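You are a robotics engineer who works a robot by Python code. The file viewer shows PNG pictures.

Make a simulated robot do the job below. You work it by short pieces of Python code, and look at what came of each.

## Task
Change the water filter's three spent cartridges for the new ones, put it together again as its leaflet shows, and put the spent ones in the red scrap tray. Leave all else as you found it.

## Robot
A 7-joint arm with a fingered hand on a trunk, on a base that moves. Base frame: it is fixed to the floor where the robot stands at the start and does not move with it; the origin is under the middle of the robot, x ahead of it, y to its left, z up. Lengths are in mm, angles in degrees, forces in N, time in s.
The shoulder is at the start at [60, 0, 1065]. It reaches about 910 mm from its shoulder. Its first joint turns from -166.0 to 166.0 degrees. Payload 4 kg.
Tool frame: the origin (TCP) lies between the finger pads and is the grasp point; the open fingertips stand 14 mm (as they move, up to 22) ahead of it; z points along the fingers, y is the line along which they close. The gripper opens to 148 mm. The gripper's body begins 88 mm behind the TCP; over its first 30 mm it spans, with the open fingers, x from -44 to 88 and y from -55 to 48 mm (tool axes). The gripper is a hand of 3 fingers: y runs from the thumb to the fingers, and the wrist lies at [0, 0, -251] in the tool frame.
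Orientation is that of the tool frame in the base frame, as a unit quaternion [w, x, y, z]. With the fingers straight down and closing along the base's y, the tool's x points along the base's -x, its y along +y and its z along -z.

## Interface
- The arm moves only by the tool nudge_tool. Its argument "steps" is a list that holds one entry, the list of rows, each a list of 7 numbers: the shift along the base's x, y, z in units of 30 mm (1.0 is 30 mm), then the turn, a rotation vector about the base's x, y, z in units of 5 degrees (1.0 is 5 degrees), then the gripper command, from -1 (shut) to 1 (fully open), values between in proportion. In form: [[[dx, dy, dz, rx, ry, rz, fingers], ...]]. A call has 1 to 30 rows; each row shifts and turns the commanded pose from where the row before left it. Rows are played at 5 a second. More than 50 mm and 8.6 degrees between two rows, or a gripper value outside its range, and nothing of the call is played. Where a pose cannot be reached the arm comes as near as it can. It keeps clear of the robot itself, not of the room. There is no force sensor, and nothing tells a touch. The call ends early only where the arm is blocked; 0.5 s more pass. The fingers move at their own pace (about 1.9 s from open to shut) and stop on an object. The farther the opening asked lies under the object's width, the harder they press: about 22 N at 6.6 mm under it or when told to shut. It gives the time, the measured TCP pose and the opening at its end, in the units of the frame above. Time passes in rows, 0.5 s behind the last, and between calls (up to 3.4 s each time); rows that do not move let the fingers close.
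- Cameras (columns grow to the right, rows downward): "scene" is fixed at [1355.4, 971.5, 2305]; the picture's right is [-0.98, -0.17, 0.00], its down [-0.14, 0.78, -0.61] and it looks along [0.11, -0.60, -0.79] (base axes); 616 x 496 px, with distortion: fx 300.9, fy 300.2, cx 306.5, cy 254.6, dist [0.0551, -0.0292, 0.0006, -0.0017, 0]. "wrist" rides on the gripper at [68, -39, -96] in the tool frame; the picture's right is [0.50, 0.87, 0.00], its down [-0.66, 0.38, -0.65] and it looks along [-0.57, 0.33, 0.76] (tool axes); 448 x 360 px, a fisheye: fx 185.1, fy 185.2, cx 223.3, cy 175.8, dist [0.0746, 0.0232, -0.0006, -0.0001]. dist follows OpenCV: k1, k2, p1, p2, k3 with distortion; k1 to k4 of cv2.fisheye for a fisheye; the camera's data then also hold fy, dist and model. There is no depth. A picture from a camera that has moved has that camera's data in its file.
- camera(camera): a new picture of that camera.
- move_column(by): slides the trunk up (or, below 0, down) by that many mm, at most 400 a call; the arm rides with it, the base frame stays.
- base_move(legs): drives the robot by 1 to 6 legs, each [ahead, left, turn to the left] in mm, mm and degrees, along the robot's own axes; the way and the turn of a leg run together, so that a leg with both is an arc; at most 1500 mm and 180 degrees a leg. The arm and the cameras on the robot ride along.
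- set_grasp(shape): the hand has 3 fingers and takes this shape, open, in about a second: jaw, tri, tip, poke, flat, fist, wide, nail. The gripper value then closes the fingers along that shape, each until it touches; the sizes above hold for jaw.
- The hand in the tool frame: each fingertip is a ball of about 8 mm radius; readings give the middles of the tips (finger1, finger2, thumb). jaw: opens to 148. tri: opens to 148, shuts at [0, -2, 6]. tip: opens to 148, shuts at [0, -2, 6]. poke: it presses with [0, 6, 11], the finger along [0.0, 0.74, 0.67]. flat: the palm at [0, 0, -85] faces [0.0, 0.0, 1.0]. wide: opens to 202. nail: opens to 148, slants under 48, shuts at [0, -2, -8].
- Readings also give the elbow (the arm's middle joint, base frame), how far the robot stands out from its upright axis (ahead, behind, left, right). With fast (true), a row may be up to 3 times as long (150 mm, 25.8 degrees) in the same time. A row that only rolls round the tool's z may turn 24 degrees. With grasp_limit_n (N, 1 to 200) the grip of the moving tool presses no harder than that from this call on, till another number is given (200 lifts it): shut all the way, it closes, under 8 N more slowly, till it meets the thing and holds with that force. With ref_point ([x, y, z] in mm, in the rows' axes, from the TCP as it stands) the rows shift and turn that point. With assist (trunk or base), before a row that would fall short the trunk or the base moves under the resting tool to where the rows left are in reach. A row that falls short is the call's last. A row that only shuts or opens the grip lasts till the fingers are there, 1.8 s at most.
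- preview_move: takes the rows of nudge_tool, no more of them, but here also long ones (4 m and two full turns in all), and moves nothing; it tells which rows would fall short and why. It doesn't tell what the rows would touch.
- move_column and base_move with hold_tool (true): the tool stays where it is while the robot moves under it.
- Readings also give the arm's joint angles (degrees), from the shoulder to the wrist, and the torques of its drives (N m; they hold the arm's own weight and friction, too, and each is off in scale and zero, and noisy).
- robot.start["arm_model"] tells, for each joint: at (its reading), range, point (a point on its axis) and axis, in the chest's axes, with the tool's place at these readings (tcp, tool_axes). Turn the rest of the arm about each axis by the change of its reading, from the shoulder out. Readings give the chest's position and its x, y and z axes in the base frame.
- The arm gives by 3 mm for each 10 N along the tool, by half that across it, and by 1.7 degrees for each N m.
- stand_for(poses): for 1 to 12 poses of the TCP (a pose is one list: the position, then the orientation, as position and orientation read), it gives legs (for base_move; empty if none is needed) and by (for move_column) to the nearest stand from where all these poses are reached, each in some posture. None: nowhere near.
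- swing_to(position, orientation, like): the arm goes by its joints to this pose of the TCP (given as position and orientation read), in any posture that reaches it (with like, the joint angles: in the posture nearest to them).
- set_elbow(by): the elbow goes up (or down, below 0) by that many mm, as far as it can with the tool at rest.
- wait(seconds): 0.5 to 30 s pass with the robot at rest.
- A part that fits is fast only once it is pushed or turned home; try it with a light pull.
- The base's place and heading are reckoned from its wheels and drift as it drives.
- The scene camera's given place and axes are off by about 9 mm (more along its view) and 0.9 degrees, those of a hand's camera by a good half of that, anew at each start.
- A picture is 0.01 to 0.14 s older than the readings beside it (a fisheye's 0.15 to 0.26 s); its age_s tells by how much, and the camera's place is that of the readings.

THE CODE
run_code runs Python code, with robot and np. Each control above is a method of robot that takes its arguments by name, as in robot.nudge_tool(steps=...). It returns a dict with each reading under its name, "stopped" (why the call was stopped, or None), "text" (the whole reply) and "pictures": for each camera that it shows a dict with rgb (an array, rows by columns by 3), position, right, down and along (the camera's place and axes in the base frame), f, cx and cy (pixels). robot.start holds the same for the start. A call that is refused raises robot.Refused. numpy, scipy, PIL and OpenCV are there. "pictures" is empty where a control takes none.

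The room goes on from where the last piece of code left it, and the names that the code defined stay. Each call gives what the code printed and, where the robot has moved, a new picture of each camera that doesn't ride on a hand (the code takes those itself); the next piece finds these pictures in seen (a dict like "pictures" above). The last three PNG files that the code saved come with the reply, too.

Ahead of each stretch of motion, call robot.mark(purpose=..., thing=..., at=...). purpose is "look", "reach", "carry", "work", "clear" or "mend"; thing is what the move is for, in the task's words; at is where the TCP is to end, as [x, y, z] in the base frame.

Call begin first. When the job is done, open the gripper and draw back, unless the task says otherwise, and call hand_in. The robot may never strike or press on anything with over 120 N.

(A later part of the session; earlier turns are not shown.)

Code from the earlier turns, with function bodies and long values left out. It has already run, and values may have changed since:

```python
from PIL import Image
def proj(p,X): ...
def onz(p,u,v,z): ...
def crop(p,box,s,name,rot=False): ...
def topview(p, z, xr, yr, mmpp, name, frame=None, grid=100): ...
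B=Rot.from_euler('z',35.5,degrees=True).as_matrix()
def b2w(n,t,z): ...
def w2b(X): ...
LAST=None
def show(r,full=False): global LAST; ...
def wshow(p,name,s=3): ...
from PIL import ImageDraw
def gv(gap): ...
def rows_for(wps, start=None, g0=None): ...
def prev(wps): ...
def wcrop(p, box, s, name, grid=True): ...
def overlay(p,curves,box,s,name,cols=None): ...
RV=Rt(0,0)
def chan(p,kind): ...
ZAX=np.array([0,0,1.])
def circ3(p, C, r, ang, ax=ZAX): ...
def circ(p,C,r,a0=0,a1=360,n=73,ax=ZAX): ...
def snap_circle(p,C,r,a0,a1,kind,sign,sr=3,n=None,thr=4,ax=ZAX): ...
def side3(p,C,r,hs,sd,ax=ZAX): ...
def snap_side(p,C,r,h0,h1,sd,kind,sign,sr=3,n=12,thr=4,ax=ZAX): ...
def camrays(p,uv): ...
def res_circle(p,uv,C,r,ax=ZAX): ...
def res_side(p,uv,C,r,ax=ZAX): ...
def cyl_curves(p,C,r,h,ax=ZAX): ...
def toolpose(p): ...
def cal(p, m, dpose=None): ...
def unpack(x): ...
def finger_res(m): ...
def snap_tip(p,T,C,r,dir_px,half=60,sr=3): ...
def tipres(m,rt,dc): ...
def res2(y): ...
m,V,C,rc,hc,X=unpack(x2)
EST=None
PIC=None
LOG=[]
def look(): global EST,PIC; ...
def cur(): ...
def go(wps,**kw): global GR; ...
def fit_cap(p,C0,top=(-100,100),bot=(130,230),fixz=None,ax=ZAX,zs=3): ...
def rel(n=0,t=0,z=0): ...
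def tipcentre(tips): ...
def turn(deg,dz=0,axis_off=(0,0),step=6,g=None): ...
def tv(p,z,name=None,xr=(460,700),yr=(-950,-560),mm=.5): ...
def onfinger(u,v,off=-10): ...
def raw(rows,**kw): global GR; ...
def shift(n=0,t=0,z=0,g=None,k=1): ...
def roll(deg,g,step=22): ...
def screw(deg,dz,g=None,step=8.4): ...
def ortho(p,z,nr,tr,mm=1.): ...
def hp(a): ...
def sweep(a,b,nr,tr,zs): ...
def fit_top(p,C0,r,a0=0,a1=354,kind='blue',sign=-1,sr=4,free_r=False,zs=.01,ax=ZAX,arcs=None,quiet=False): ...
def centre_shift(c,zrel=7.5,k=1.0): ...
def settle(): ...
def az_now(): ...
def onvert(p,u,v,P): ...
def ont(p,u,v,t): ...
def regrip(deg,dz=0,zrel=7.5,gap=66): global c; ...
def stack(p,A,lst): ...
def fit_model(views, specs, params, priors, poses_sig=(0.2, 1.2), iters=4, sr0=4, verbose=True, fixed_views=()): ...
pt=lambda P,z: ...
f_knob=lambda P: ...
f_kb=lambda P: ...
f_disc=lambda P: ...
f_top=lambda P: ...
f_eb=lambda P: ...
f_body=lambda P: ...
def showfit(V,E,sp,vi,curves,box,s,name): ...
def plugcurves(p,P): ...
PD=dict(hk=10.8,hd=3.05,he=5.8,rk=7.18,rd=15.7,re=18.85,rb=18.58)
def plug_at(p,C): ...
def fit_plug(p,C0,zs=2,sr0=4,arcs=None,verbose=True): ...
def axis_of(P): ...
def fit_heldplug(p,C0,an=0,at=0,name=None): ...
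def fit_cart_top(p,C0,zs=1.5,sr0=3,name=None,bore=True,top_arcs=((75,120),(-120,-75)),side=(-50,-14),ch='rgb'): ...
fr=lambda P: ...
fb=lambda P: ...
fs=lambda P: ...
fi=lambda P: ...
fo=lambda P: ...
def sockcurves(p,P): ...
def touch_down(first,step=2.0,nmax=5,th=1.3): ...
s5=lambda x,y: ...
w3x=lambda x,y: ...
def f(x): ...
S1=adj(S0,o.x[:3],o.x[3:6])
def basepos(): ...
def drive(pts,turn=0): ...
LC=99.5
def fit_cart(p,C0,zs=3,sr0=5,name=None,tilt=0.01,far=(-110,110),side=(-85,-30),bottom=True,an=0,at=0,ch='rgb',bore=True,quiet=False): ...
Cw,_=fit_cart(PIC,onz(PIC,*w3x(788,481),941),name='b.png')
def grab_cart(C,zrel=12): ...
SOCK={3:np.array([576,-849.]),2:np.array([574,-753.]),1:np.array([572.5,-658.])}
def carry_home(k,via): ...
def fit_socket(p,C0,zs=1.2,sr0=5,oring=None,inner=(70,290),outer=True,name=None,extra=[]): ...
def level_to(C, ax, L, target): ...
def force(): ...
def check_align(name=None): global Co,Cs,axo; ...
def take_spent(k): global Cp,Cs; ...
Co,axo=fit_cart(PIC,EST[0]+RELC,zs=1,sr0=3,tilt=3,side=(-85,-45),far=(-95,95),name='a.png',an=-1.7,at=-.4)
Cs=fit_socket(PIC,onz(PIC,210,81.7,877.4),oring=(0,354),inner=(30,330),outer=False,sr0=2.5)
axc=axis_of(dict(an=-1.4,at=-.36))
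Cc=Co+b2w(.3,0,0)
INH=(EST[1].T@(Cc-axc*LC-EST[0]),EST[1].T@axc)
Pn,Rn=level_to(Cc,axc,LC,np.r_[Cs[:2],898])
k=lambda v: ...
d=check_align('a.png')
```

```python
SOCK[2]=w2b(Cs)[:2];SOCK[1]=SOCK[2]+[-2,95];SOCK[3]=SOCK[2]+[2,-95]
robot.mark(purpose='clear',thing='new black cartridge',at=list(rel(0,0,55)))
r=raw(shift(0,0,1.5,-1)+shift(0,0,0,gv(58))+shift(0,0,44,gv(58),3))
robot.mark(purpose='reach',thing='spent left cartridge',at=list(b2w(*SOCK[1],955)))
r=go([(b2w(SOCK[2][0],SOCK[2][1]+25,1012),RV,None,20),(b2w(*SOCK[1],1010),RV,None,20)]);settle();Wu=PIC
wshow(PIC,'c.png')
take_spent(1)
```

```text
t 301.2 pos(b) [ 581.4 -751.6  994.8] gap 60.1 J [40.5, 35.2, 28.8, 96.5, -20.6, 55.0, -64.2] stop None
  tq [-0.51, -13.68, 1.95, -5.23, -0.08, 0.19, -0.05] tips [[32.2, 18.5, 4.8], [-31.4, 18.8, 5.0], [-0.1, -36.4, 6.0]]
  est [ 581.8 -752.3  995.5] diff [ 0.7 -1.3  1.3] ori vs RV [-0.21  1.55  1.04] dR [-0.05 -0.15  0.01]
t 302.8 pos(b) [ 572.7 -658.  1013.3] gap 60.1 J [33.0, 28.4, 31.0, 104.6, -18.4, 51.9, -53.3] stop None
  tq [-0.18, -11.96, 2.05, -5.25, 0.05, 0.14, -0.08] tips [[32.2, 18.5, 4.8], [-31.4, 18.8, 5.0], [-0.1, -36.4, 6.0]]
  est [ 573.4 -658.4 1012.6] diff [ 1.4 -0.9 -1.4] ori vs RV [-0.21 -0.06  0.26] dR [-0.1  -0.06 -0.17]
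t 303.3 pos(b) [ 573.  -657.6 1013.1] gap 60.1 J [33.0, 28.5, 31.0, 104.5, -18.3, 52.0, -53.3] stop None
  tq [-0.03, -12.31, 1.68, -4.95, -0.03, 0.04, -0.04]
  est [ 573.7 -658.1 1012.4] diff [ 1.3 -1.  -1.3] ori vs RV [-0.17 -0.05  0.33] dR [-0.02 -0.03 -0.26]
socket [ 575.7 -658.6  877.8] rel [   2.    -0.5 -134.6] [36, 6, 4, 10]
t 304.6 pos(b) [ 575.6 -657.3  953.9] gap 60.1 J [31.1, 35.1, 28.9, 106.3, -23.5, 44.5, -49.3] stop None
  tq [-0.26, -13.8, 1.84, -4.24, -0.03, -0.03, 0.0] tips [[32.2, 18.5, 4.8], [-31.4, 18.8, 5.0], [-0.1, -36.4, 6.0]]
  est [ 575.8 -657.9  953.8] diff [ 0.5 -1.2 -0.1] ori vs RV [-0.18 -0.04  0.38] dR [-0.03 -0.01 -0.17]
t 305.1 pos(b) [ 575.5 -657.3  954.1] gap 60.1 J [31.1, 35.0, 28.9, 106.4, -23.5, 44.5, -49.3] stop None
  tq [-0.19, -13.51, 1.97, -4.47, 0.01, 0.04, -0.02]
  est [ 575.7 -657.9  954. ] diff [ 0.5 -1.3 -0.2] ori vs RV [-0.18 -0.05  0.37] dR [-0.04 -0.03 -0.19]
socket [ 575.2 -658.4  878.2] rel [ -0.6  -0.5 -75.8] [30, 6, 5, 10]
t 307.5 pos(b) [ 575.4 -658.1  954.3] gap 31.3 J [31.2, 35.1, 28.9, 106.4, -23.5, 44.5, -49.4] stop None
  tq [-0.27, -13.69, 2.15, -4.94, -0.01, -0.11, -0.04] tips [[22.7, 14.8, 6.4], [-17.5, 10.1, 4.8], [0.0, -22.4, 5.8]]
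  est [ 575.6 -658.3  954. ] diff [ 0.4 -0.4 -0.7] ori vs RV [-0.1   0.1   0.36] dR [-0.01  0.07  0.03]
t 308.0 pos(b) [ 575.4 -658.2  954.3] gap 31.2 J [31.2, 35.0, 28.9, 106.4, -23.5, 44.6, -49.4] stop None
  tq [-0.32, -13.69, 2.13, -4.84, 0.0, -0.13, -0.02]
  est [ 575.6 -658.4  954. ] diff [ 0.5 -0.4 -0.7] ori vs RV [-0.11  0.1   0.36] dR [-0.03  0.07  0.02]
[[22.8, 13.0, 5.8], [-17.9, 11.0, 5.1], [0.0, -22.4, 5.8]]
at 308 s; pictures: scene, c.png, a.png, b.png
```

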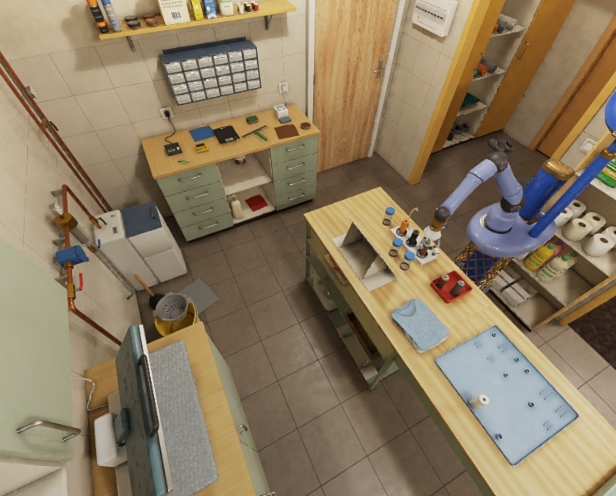

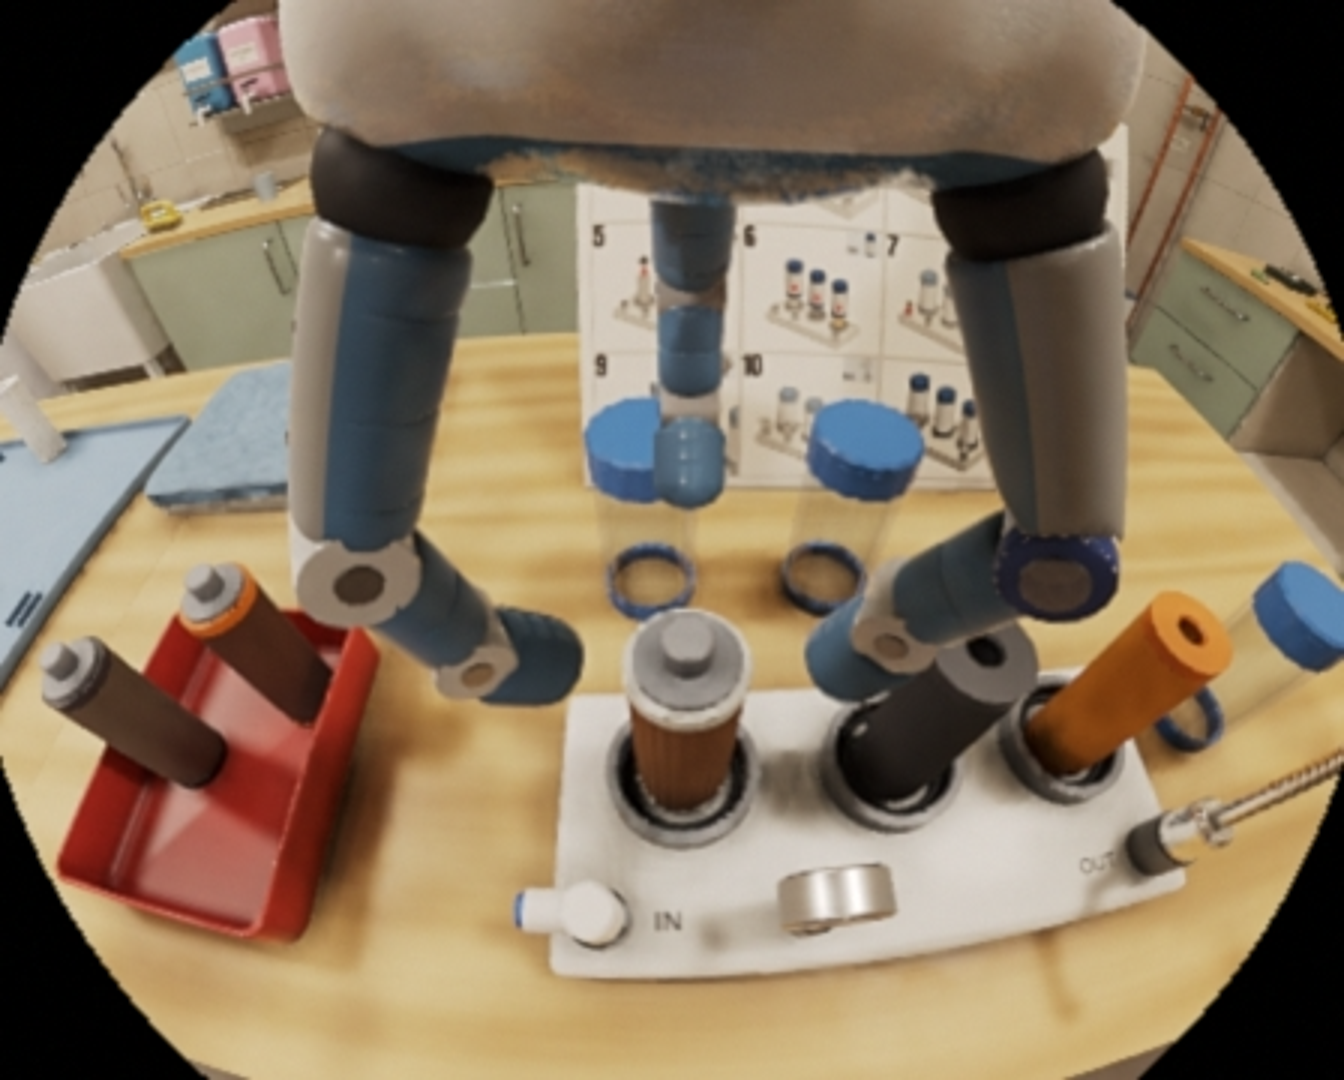

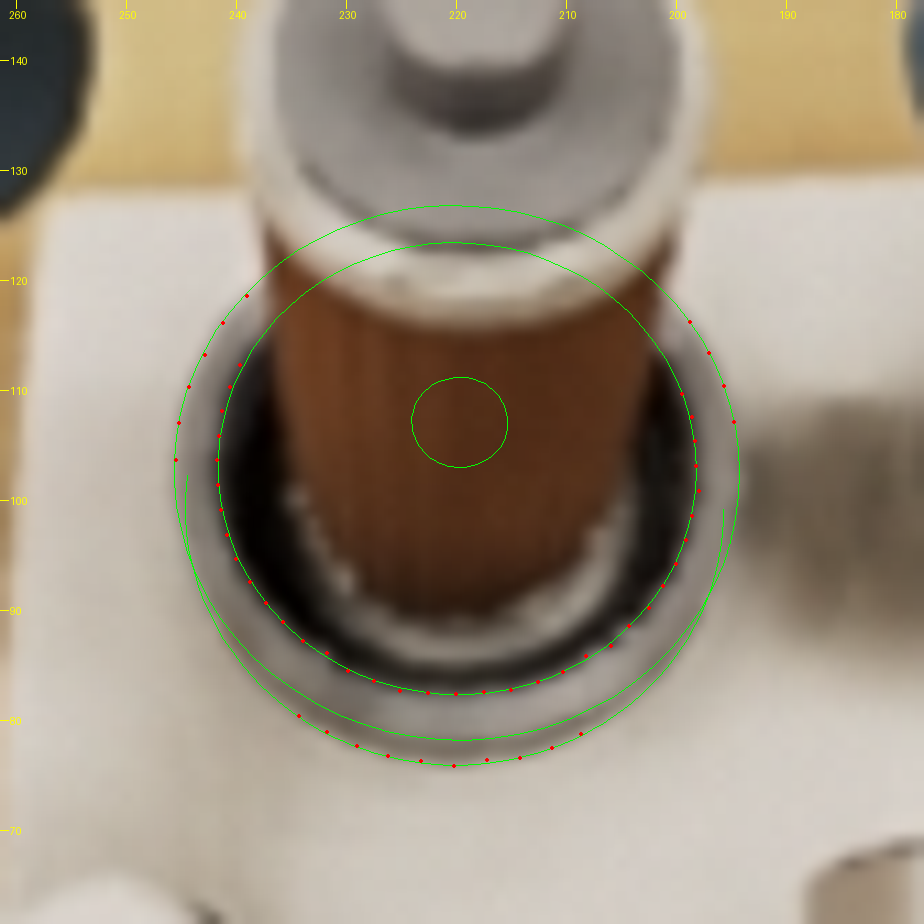

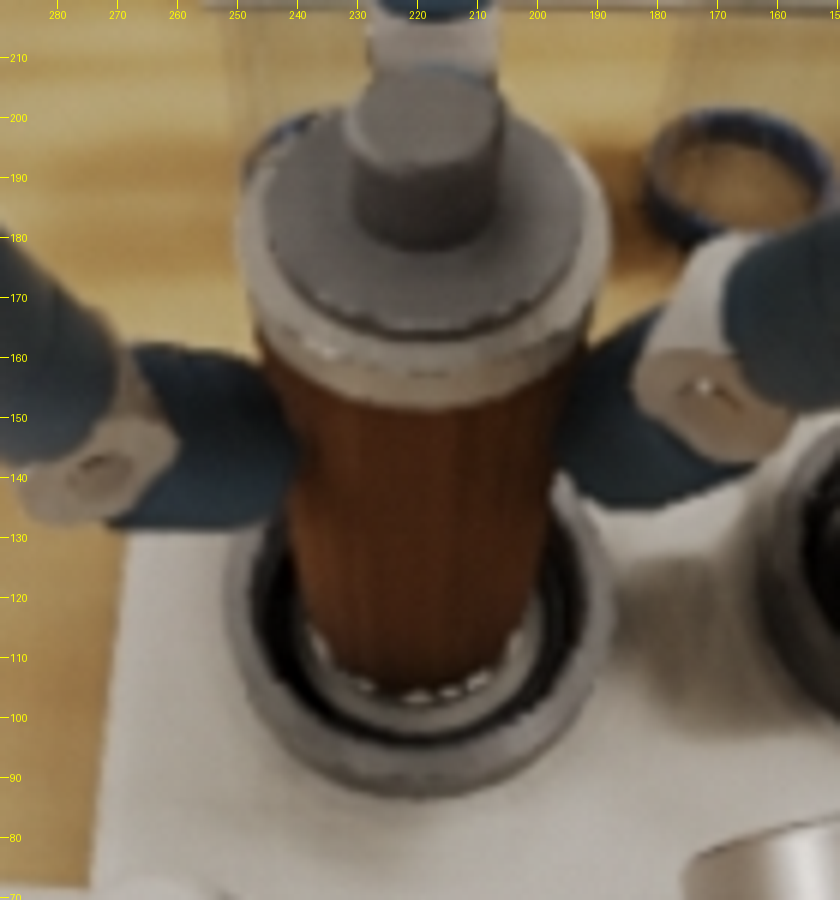

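```python
To=w2b(onz(Wu,*w3x(202,580),953.5));Tb=w2b(onz(Wu,*w3x(57,657),953.5));print(To,Tb,w2b(onz(Wu,*w3x(60,870),873)),w2b(onz(Wu,*w3x(268,932),873)))
q=np.array([To[0]-95,To[1]+1]);print(q)
robot.mark(purpose='carry',thing='spent left cartridge',at=list(b2w(*q,926)))
r=raw(shift(0,0,9,None,3)+shift(0,0,24,None,3)+shift(0,0,36,None,2))
r=go([(b2w(560,-600,1035),RV,None,25),(b2w(q[0]+5,q[1]-30,1025),None,None,25),(b2w(*q,995),None,None,20),(b2w(*q,940),None,None,15)]);settle()
wshow(PIC,'a.png')
```

```text
[ 612.01637274 -454.75721672  953.5       ] [ 567.57985037 -391.73267727  953.5       ] [ 488.07098759 -352.09509659  873.        ] [ 489.95335191 -487.81077273  873.        ]
[ 517.01637274 -453.75721672]
t 310.2 pos(b) [ 575.7 -657.2 1025.1] gap 31.3 J [33.7, 28.0, 32.3, 103.0, -18.2, 54.1, -53.3] stop None
  tq [-0.4, -12.1, 1.76, -5.56, -0.03, 0.11, -0.03] tips [[24.0, 12.2, 5.9], [-17.0, 9.6, 5.7], [1.2, -22.0, 6.0]]
  est [ 576.9 -657.4 1025.6] diff [ 2.3 -0.6  1. ] ori vs RV [-0.15 -0.06  0.29] dR [ 0.02 -0.05 -0.11]
t 313.7 pos(b) [ 515.8 -456.1  936.4] gap 31.6 J [6.4, 33.0, 31.2, 115.6, -27.1, 38.5, -16.9] stop None
  tq [0.16, -12.72, 2.18, -3.95, 0.03, -0.05, -0.04] tips [[22.6, 12.3, 6.2], [-18.5, 10.5, 4.8], [1.2, -22.0, 6.0]]
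  est [ 517.1 -456.   936.4] diff [2.6 0.3 0. ] ori vs RV [-0.08 -0.07 -0.18] dR [-0.04  0.06 -0.14]
t 314.2 pos(b) [ 515.8 -455.9  936.5] gap 31.5 J [6.4, 33.0, 31.2, 115.6, -27.1, 38.5, -16.8] stop None
  tq [-0.21, -12.65, 2.02, -4.19, 0.01, 0.04, -0.04]
  est [ 517.1 -455.7  936.5] diff [ 2.6  0.3 -0. ] ori vs RV [-0.07 -0.08 -0.19] dR [-0.02  0.04 -0.15]
at 314 s; pictures: scene, a.png
```

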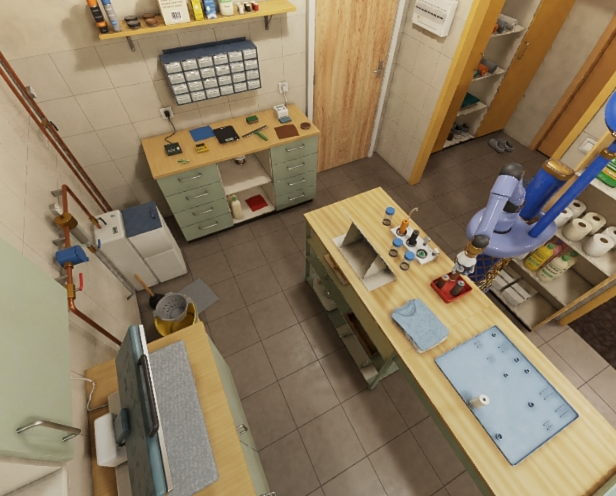

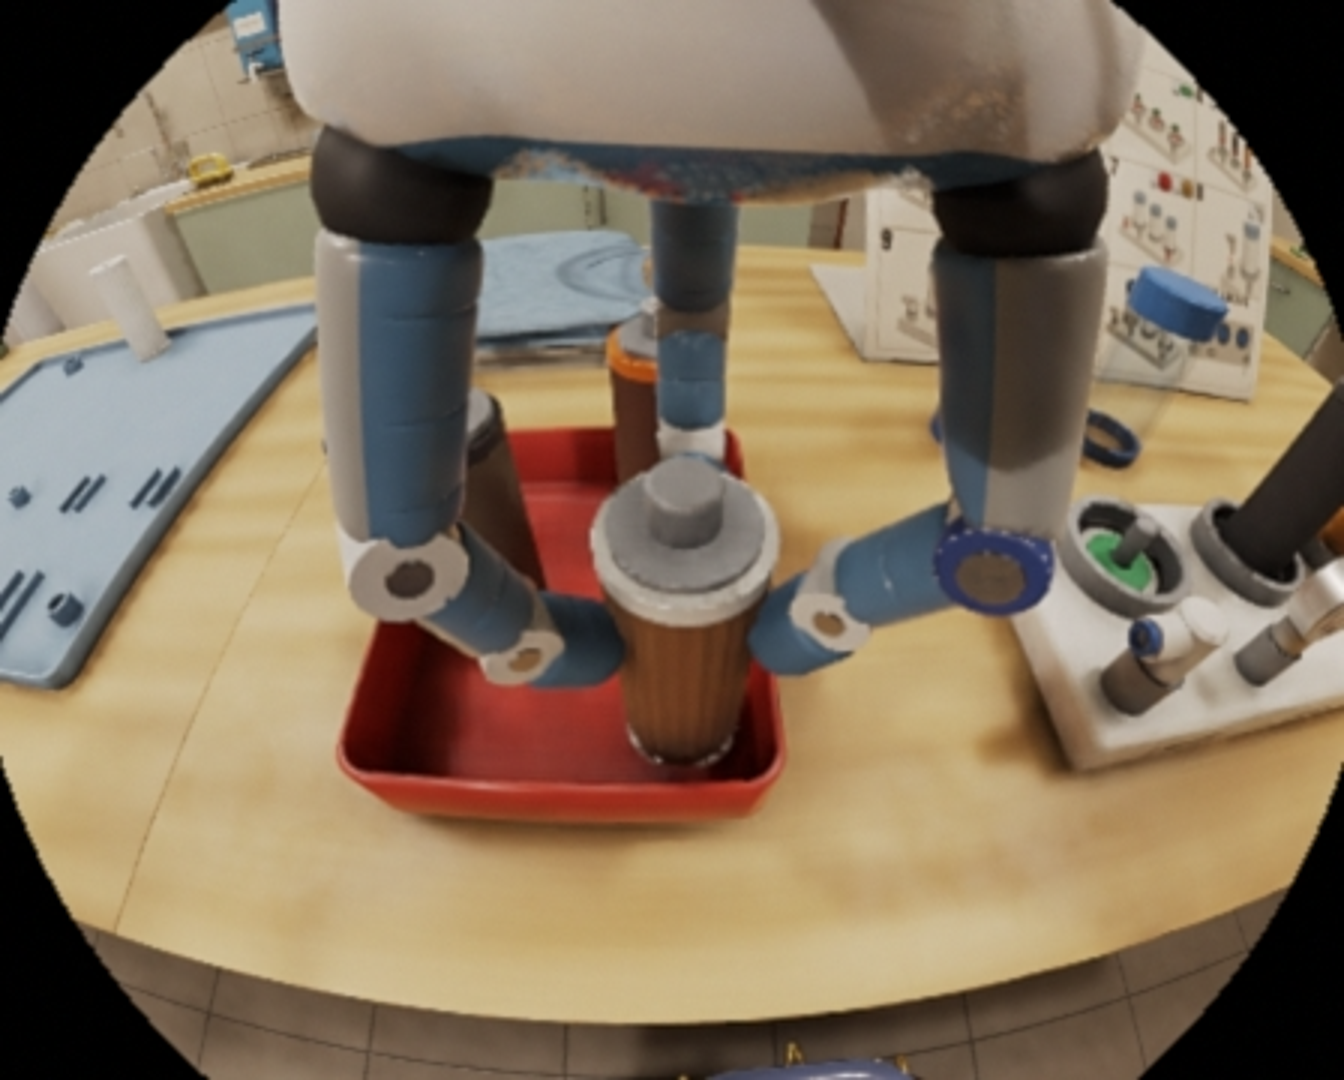

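```python
import inspect
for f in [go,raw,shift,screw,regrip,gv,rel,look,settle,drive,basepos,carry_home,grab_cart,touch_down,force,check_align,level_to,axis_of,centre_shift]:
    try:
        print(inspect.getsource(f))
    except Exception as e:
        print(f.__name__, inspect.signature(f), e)
```

```text
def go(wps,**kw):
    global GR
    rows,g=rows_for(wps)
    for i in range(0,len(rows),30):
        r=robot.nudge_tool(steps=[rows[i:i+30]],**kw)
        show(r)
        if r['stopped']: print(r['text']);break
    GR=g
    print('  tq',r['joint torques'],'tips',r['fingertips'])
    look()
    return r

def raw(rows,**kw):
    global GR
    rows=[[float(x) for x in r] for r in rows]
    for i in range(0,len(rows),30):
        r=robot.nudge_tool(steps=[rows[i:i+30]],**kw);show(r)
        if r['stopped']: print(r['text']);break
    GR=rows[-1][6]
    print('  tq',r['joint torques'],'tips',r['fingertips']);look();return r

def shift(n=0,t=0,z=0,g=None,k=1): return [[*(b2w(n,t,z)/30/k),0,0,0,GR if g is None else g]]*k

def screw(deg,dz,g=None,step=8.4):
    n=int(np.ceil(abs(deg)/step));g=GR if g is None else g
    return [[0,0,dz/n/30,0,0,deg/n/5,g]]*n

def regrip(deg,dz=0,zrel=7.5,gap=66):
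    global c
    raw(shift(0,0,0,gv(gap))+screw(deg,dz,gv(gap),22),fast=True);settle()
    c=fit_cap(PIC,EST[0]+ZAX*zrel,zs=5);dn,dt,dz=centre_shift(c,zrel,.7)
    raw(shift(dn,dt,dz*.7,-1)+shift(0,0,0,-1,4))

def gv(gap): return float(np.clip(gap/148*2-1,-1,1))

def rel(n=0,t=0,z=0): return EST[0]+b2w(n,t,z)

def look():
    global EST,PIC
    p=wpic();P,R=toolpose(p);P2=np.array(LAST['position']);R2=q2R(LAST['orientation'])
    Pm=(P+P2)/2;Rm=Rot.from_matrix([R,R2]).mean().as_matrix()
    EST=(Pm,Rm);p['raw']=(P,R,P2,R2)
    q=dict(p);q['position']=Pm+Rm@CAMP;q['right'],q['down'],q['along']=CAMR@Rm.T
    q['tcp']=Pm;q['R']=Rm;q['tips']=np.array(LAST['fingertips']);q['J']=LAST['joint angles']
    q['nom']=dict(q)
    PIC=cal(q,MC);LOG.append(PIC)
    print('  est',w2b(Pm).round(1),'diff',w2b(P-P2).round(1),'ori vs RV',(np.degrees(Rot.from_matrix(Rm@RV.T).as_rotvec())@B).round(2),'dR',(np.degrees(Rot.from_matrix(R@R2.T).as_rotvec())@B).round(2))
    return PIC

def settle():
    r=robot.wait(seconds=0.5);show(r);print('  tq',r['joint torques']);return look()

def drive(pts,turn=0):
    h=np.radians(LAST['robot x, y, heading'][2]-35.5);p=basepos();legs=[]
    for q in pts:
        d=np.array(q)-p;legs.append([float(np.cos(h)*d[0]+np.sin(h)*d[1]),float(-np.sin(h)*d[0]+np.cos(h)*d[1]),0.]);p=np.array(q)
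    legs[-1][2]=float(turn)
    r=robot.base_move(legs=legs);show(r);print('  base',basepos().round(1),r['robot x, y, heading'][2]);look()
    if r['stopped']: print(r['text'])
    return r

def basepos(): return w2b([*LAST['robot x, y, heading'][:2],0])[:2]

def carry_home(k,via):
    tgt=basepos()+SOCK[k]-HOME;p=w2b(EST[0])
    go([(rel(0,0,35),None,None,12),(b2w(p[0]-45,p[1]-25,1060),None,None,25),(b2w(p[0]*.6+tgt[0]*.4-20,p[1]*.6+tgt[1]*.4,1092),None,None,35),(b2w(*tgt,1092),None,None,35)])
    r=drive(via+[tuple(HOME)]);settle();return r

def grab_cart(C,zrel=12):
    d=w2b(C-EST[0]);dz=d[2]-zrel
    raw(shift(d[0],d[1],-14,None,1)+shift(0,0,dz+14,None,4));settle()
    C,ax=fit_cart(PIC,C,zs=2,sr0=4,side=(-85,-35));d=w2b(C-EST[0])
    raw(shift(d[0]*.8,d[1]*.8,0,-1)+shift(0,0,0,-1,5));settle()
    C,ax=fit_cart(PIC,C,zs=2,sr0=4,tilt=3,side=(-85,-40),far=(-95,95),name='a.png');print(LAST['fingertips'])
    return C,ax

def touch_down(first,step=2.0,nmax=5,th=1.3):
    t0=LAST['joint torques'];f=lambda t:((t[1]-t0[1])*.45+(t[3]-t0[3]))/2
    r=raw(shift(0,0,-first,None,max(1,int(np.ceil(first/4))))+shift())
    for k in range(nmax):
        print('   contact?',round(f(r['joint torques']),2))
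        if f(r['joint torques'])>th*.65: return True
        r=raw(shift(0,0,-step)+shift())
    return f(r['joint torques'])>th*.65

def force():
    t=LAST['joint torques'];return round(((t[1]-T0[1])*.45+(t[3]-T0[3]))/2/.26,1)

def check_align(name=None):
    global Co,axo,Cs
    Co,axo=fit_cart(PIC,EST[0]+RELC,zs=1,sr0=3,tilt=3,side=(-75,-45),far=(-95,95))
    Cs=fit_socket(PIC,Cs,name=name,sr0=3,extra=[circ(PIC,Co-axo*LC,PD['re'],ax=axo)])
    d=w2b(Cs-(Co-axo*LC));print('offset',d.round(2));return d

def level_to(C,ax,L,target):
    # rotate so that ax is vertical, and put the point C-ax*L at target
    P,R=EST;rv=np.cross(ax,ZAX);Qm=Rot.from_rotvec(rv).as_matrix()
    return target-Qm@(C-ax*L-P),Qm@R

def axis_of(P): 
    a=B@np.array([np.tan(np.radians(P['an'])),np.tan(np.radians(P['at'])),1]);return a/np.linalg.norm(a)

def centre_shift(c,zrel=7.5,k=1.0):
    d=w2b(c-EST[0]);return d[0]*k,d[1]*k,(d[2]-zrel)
at 314 s; pictures: none, as the robot has not moved
```

```python
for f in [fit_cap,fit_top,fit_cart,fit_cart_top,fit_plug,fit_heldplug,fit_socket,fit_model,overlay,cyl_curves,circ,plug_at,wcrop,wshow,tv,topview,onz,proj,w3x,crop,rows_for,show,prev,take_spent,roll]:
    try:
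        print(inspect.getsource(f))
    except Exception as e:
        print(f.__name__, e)
print(PD,LC,rc,hc,Cw if 'Cw' in globals() else None)
look();wshow(PIC)
```

```text
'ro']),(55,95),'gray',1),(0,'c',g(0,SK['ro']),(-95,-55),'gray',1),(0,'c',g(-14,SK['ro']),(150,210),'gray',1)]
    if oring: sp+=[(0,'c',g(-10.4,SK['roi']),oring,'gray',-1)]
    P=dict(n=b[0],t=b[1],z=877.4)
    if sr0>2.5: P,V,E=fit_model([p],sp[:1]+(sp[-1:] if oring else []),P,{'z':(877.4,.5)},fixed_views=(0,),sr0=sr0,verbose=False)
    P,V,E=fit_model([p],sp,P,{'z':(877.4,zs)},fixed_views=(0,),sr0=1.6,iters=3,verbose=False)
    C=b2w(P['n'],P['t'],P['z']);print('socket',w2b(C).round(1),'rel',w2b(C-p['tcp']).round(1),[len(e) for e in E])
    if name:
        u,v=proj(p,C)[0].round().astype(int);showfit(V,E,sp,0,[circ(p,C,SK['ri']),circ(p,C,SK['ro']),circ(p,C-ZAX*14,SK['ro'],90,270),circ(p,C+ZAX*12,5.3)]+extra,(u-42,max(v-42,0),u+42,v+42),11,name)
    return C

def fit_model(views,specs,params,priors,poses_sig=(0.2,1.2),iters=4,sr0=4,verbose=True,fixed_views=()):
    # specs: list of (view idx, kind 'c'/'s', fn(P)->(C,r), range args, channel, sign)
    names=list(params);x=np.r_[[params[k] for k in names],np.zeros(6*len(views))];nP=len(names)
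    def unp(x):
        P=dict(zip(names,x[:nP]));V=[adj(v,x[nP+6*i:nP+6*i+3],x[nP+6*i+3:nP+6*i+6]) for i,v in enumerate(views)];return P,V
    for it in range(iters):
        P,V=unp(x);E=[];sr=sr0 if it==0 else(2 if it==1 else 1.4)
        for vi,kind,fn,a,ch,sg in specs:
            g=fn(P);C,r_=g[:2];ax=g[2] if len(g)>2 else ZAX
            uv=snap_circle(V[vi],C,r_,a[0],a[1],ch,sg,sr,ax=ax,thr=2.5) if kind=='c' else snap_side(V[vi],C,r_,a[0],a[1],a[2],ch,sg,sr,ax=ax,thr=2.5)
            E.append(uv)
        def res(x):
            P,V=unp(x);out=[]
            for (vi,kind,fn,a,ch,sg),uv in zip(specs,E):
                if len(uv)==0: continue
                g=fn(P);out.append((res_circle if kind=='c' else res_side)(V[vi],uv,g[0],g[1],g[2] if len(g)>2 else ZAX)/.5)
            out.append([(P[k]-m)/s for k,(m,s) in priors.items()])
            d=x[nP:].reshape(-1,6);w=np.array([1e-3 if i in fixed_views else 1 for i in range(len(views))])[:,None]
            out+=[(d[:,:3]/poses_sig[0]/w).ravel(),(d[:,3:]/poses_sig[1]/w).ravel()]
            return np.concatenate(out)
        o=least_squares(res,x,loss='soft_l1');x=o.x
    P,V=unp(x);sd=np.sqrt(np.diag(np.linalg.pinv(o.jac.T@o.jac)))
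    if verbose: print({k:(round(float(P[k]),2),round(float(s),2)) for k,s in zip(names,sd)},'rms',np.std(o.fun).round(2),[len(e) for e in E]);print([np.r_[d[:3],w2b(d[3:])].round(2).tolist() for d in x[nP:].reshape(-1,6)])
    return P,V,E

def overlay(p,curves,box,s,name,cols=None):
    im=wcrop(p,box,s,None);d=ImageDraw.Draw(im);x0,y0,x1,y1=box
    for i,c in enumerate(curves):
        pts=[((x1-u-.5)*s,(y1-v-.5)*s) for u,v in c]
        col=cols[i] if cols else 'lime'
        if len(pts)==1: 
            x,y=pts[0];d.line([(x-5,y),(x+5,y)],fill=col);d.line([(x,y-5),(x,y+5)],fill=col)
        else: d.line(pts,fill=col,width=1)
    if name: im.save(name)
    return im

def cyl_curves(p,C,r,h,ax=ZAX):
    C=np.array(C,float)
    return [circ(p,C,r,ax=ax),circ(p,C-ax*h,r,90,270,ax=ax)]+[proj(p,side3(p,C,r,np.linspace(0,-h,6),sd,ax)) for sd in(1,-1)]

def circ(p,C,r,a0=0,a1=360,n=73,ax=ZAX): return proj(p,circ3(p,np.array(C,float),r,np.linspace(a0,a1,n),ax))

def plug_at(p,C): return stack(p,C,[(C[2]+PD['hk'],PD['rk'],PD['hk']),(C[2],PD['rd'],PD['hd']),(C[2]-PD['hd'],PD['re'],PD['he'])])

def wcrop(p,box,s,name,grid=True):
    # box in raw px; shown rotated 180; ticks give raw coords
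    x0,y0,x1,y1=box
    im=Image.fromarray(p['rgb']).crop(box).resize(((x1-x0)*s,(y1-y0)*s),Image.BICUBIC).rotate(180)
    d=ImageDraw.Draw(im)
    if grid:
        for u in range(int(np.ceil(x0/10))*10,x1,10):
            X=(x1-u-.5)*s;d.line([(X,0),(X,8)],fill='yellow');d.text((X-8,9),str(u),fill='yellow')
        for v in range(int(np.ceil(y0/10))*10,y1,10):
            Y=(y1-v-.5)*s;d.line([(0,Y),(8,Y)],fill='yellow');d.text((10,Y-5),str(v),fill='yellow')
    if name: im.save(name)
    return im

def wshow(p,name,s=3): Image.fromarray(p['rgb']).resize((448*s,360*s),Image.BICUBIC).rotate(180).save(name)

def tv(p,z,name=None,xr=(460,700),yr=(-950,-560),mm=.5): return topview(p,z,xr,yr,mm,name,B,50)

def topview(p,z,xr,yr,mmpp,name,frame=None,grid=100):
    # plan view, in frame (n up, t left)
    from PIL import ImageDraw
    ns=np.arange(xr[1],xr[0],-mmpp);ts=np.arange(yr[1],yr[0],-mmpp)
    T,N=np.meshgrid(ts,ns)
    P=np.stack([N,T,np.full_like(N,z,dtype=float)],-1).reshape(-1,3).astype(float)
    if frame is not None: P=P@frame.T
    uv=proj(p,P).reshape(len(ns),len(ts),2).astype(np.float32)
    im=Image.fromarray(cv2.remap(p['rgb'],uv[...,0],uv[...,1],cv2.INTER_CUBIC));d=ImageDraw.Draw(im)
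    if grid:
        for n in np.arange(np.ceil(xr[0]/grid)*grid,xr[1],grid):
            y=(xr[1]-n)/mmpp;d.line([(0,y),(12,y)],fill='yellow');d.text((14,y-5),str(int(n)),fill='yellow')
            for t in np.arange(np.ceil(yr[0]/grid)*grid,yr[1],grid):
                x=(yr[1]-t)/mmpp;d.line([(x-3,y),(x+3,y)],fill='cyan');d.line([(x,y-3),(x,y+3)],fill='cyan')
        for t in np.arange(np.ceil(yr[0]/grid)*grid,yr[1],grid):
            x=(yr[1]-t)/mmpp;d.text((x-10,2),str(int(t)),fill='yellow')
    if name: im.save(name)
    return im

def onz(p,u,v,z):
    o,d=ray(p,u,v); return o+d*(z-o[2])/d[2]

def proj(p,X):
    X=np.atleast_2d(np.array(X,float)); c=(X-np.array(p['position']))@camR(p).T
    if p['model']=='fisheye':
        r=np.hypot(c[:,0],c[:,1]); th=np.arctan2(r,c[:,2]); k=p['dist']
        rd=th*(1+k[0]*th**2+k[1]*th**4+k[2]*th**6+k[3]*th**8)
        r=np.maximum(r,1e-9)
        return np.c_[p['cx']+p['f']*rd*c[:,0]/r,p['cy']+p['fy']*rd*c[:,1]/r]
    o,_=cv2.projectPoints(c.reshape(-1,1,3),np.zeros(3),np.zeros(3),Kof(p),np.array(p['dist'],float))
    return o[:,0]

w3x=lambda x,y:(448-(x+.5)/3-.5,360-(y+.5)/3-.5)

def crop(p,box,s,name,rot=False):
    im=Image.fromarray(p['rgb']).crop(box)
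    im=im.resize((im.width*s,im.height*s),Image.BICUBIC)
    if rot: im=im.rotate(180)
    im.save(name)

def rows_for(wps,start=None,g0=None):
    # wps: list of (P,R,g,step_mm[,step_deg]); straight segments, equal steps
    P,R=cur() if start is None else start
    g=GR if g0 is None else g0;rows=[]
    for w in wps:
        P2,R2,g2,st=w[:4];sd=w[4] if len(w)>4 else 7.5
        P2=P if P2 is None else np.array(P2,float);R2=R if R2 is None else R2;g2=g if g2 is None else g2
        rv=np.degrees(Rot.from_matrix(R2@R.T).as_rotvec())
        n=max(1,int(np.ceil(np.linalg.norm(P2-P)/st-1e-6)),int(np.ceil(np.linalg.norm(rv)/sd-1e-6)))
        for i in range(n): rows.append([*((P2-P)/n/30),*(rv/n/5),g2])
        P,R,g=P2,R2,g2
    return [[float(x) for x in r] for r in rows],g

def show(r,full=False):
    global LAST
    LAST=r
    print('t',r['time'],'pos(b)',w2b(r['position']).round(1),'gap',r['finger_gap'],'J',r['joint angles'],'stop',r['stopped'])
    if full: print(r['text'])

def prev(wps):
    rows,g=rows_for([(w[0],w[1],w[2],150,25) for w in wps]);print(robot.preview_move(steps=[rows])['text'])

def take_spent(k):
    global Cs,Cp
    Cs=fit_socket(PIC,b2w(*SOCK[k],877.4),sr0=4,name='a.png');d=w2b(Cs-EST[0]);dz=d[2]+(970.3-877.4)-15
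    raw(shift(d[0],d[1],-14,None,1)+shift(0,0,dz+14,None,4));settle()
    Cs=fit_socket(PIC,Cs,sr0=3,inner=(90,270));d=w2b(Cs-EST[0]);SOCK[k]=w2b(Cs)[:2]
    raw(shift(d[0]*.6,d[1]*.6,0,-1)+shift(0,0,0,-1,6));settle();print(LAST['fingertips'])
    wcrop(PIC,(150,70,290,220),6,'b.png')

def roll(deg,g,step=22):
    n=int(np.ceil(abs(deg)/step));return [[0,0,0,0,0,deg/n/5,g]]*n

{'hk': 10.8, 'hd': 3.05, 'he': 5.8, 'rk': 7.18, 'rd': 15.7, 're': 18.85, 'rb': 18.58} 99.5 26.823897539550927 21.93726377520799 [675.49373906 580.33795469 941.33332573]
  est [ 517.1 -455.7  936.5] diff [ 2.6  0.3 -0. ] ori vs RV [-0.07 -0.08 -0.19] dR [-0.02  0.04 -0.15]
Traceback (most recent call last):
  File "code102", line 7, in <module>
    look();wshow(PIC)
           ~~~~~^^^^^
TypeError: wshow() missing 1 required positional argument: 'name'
at 314 s; pictures: none, as the robot has not moved
```

```python
wshow(PIC,'a.png',2)
```

```text
at 314 s; pictures: a.png
```

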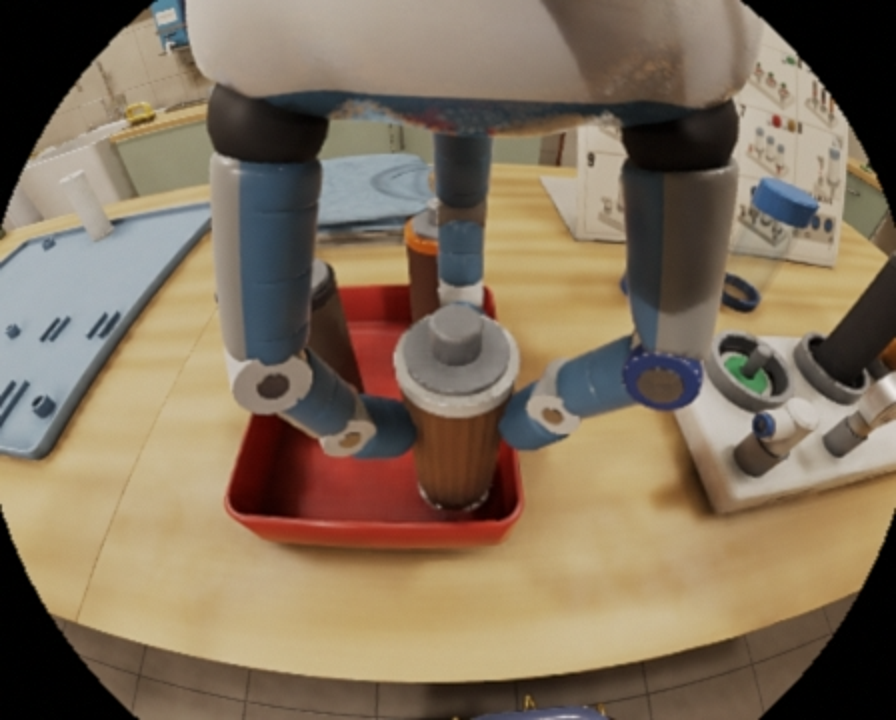

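```python
robot.mark(purpose="carry",thing="spent white cartridge into the red scrap tray",at=list(map(float,rel(3,3,-10.5))))
T0=LAST['joint torques']
raw(shift(3,3,-6,None,2)+shift(0,0,-3)+shift())
print(force())
for k in range(4):
    if force()>3: break
    raw(shift(0,0,-1.6)+shift());print(force())
wshow(PIC,'a.png',2)
```

```text
t 315.5 pos(b) [ 517.6 -450.9  928.5] gap 31.9 J [5.3, 34.3, 30.4, 115.0, -27.9, 37.9, -15.9] stop None
  tq [0.01, -13.13, 2.06, -4.02, 0.0, 0.09, -0.04] tips [[22.6, 12.3, 6.2], [-18.6, 9.9, 4.9], [0.7, -23.0, 6.0]]
  est [ 518.  -451.4  928.6] diff [ 0.9 -1.   0.3] ori vs RV [-0.09 -0.04 -0.17] dR [-0.06  0.12 -0.11]
-0.1
t 316.4 pos(b) [ 518.6 -451.6  926.5] gap 32.1 J [5.2, 34.5, 30.3, 115.0, -28.0, 37.7, -15.8] stop None
  tq [-0.07, -13.01, 2.13, -4.06, -0.01, 0.05, -0.03] tips [[22.6, 12.3, 6.2], [-18.6, 9.9, 4.9], [0.7, -23.0, 6.0]]
  est [ 519.4 -451.1  926.2] diff [ 1.8  1.  -0.5] ori vs RV [-0.07 -0.05 -0.15] dR [-0.01  0.1  -0.07]
-0.1
t 318.1 pos(b) [ 519.7 -451.   924.8] gap 31.6 J [5.0, 34.7, 30.1, 114.9, -28.1, 37.6, -15.7] stop None
  tq [-0.31, -11.45, 1.97, -3.23, 0.08, 0.11, -0.04] tips [[22.6, 12.3, 6.2], [-18.6, 9.9, 4.9], [0.7, -23.0, 6.0]]
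  est [ 519.4 -451.4  925.5] diff [-0.6 -0.7  1.5] ori vs RV [-0.1  -0.08 -0.17] dR [-0.08  0.04 -0.11]
2.9
t 319.0 pos(b) [ 519.8 -451.6  924.4] gap 31.5 J [5.2, 34.7, 30.1, 115.0, -28.1, 37.5, -15.8] stop None
  tq [-0.21, -10.3, 1.47, -2.29, 0.05, 0.26, -0.05] tips [[22.6, 12.3, 6.2], [-18.6, 9.9, 4.9], [-0.2, -22.1, 5.4]]
  est [ 519.5 -451.9  925.2] diff [-0.6 -0.7  1.5] ori vs RV [-0.   -0.12 -0.18] dR [-0.07  0.08 -0.14]
5.7
at 319 s; pictures: scene, a.png
```

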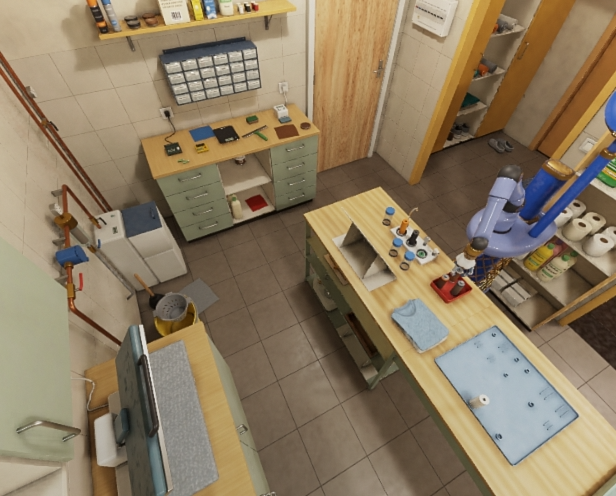

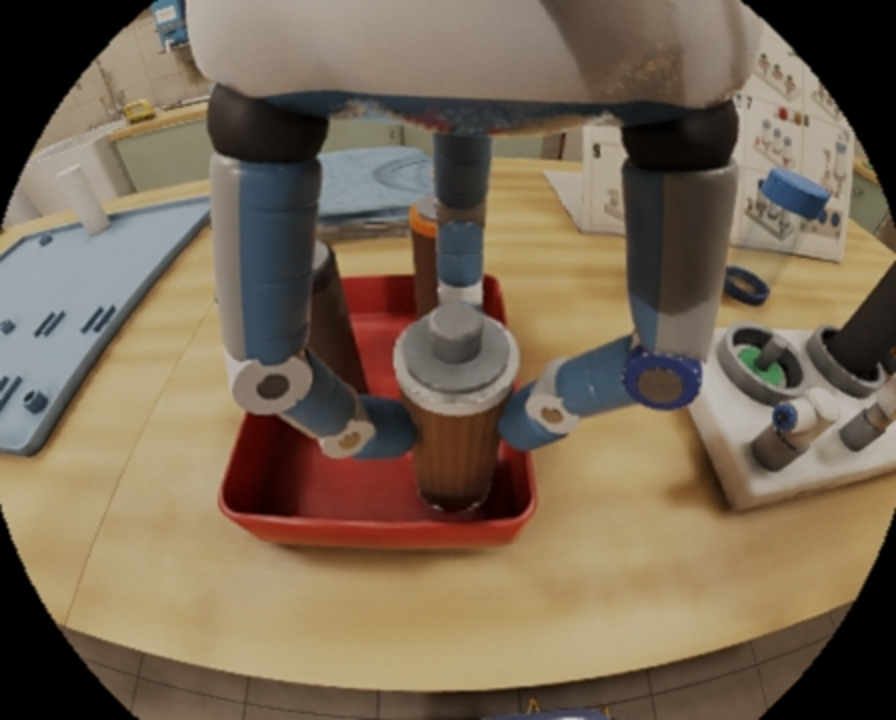

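```python
robot.mark(purpose="clear",thing="spent white cartridge in the scrap tray",at=list(map(float,rel(0,0,85))))
SPENT1=w2b(EST[0])[:2]
raw(shift(0,0,1.2,gv(55))+shift(0,0,0,gv(55),1)+shift(0,0,24,gv(55),2)+shift(0,0,60,gv(58),2));settle()
wshow(PIC,'a.png',2)
PT=PIC
```

```text
t 320.7 pos(b) [ 517.3 -451.5 1006.3] gap 57.8 J [10.1, 25.1, 36.2, 112.8, -19.8, 48.2, -22.2] stop None
  tq [-0.71, -10.8, 1.45, -4.99, -0.05, 0.13, -0.01] tips [[31.8, 18.9, 6.0], [-32.2, 17.2, 6.0], [0.6, -37.0, 5.7]]
  est [ 517.8 -452.  1006.4] diff [ 1.1 -1.   0.2] ori vs RV [-0.05 -0.11 -0.15] dR [-0.17  0.09 -0.08]
t 321.2 pos(b) [ 517.3 -451.4 1006. ] gap 57.9 J [10.1, 25.2, 36.2, 112.7, -19.9, 48.2, -22.2] stop None
  tq [-0.22, -10.65, 1.72, -4.85, -0.01, 0.06, -0.04]
  est [ 517.9 -452.  1006.1] diff [ 1.1 -1.1  0.2] ori vs RV [-0.11 -0.04 -0.17] dR [-0.09  0.11 -0.11]
at 321 s; pictures: scene, a.png
```

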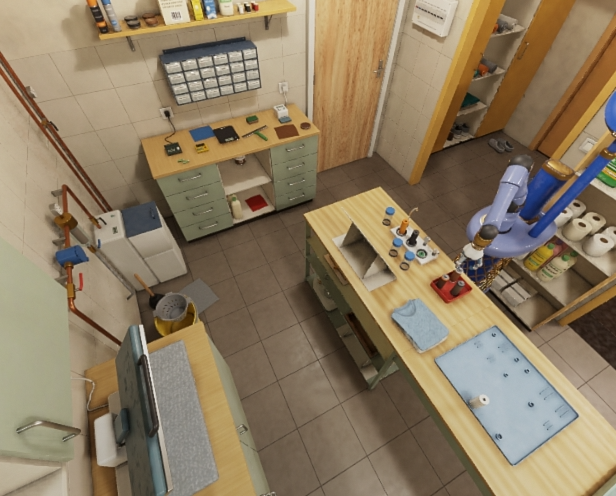

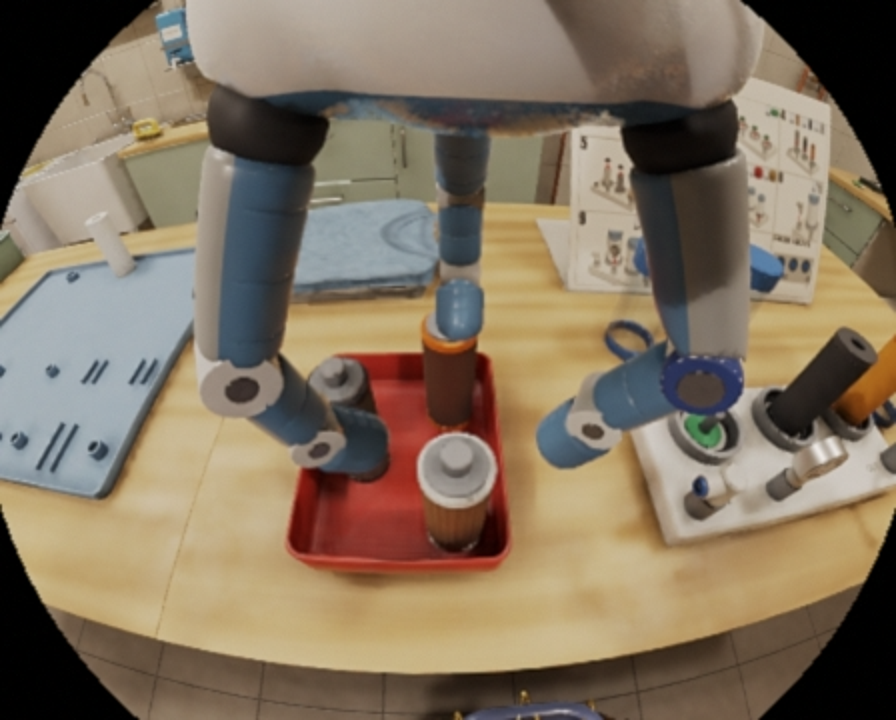

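```python
print(LAST['text'])
bp=basepos();print(bp,w2b(Cw))
for dn in (692,710,725):
    prev([(b2w(bp[0]+dn,bp[1]+60,990),RV,None),(b2w(bp[0]+dn,bp[1]+60,926),RV,None)])
crop(seen['scene'],(400,200,616,480),4,'b.png')
```

```text
time: 321.2
position: [683.3, -67.1, 1006.0]
orientation: [0.001, -0.047, 0.999, 0.0]
finger_gap: 57.9
shape: jaw
fingertips: [[31.8, 18.9, 6.0], [-32.2, 17.2, 6.0], [0.6, -37.0, 5.7]]
joint angles: [10.1, 25.2, 36.2, 112.7, -19.9, 48.2, -22.2]
joint torques: [-0.22, -10.65, 1.72, -4.85, -0.01, 0.06, -0.04]
elbow: [589.6, -313.8, 1446.9]
trunk travel left (down, up): [-590.0, 0.0]
robot x, y, heading: [399.3, -443.2, 36.1]
stands out: [523.0, 328.0, 325.0, 299.0]
chest position: [401.7, -444.7, 1154.7]
chest axes: [[0.8081, 0.589, -0.0001], [-0.589, 0.8081, -0.0001], [0.0, 0.0001, 1.0]]
[  67.70877651 -592.69068795] [886.93390112  80.20092397 941.33332573]
every row is in reach
fingertips at the last pose, as now bent (base frame): [[894.0, 25.0, 923.0], [958.0, 30.0, 923.0], [931.0, -28.0, 922.0]]
every row is in reach
fingertips at the last pose, as now bent (base frame): [[909.0, 35.0, 923.0], [972.0, 40.0, 923.0], [946.0, -18.0, 922.0]]
would fall short: row 2, 3 (row 2: the arm is stretched; short by 13.0 mm and 0.0 degrees; no clear posture reaches the last pose from here; it does with the base 100.0 mm ahead and 0.0 to the left; it does with the tool turned by [12.0, -10.0, 0.0] degrees about the base axes; with assist the robot looks for a place from which the rows are in reach)
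fingertips at the last pose, as now bent (base frame): [[921.0, 44.0, 923.0], [985.0, 49.0, 923.0], [958.0, -9.0, 922.0]]
at 321 s; pictures: scene, b.png
```

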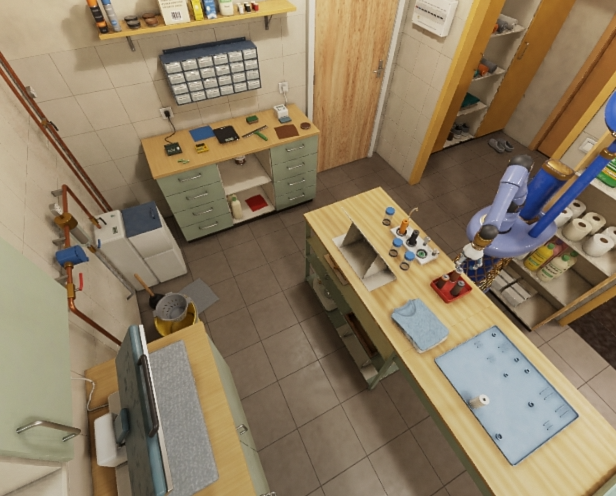

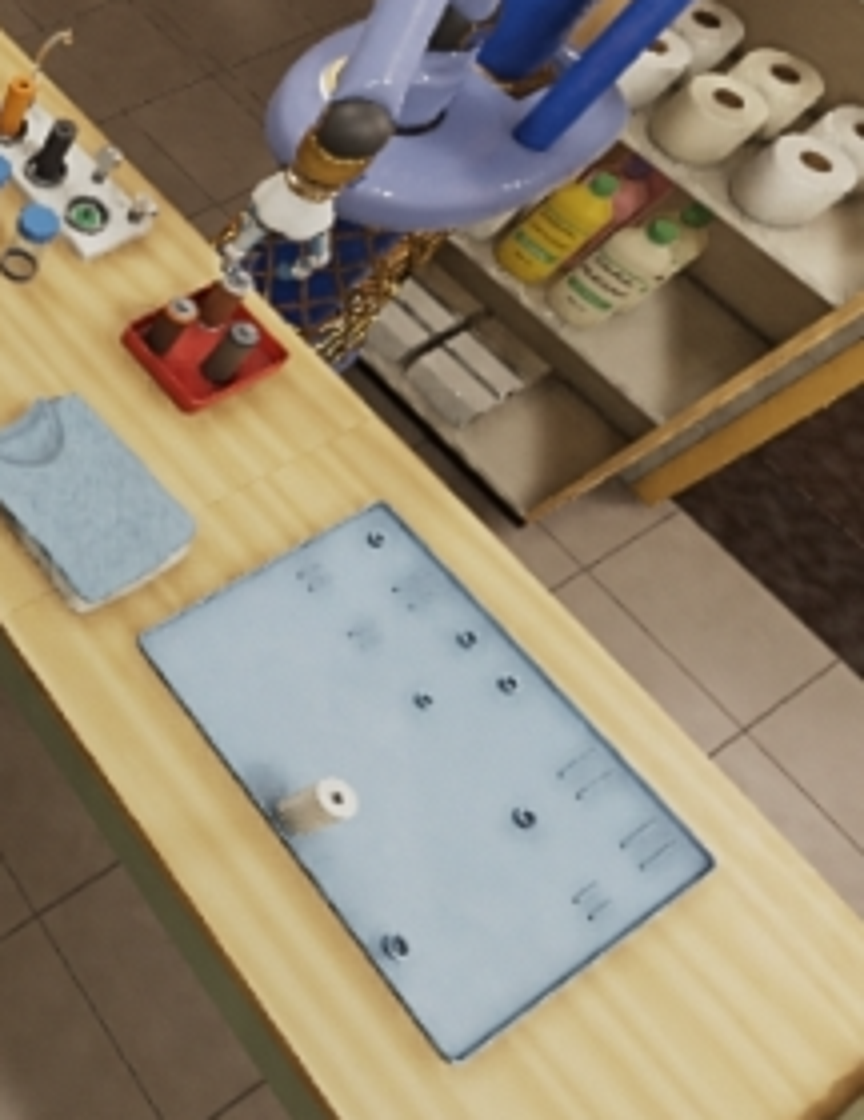

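```python
print(len(LOG))
cand=[(i,float(np.array(p['along'])@B[:,0])) for i,p in enumerate(LOG)]
cand.sort(key=lambda x:x[1]);print(cand[:8])
i=cand[0][0];p=LOG[i];print(w2b(p['tcp']))
wshow(p,'a.png',2)
s=dict(S1);s['rgb']=seen['scene']['rgb']
im=Image.fromarray(s['rgb']).crop((420,150,600,330)).resize((900,900),Image.BICUBIC);d=ImageDraw.Draw(im)
for z,r_,col in((838,228,'lime'),(300,300,'red'),(1120,300,'yellow')):
    a=np.radians(np.arange(0,361,10));P=np.array([b2w(bp[0]+r_*np.cos(x),bp[1]+r_*np.sin(x),z) for x in a]);uv=proj(s,P)
    d.line([((u-420+.5)*5,(v-150+.5)*5) for u,v in uv],fill=col)
im.save('b.png')
```

```text
197
[(10, -0.6589604424089875), (11, -0.6576682671381471), (17, -0.6499404547034556), (24, -0.648217388944589), (43, -0.5421143118375916), (81, -0.17323460666297252), (45, -0.17317217052938436), (84, -0.17306199806797543)]
[ 573.70930813 -658.07515886  980.55718922]
at 321 s; pictures: a.png, b.png
```

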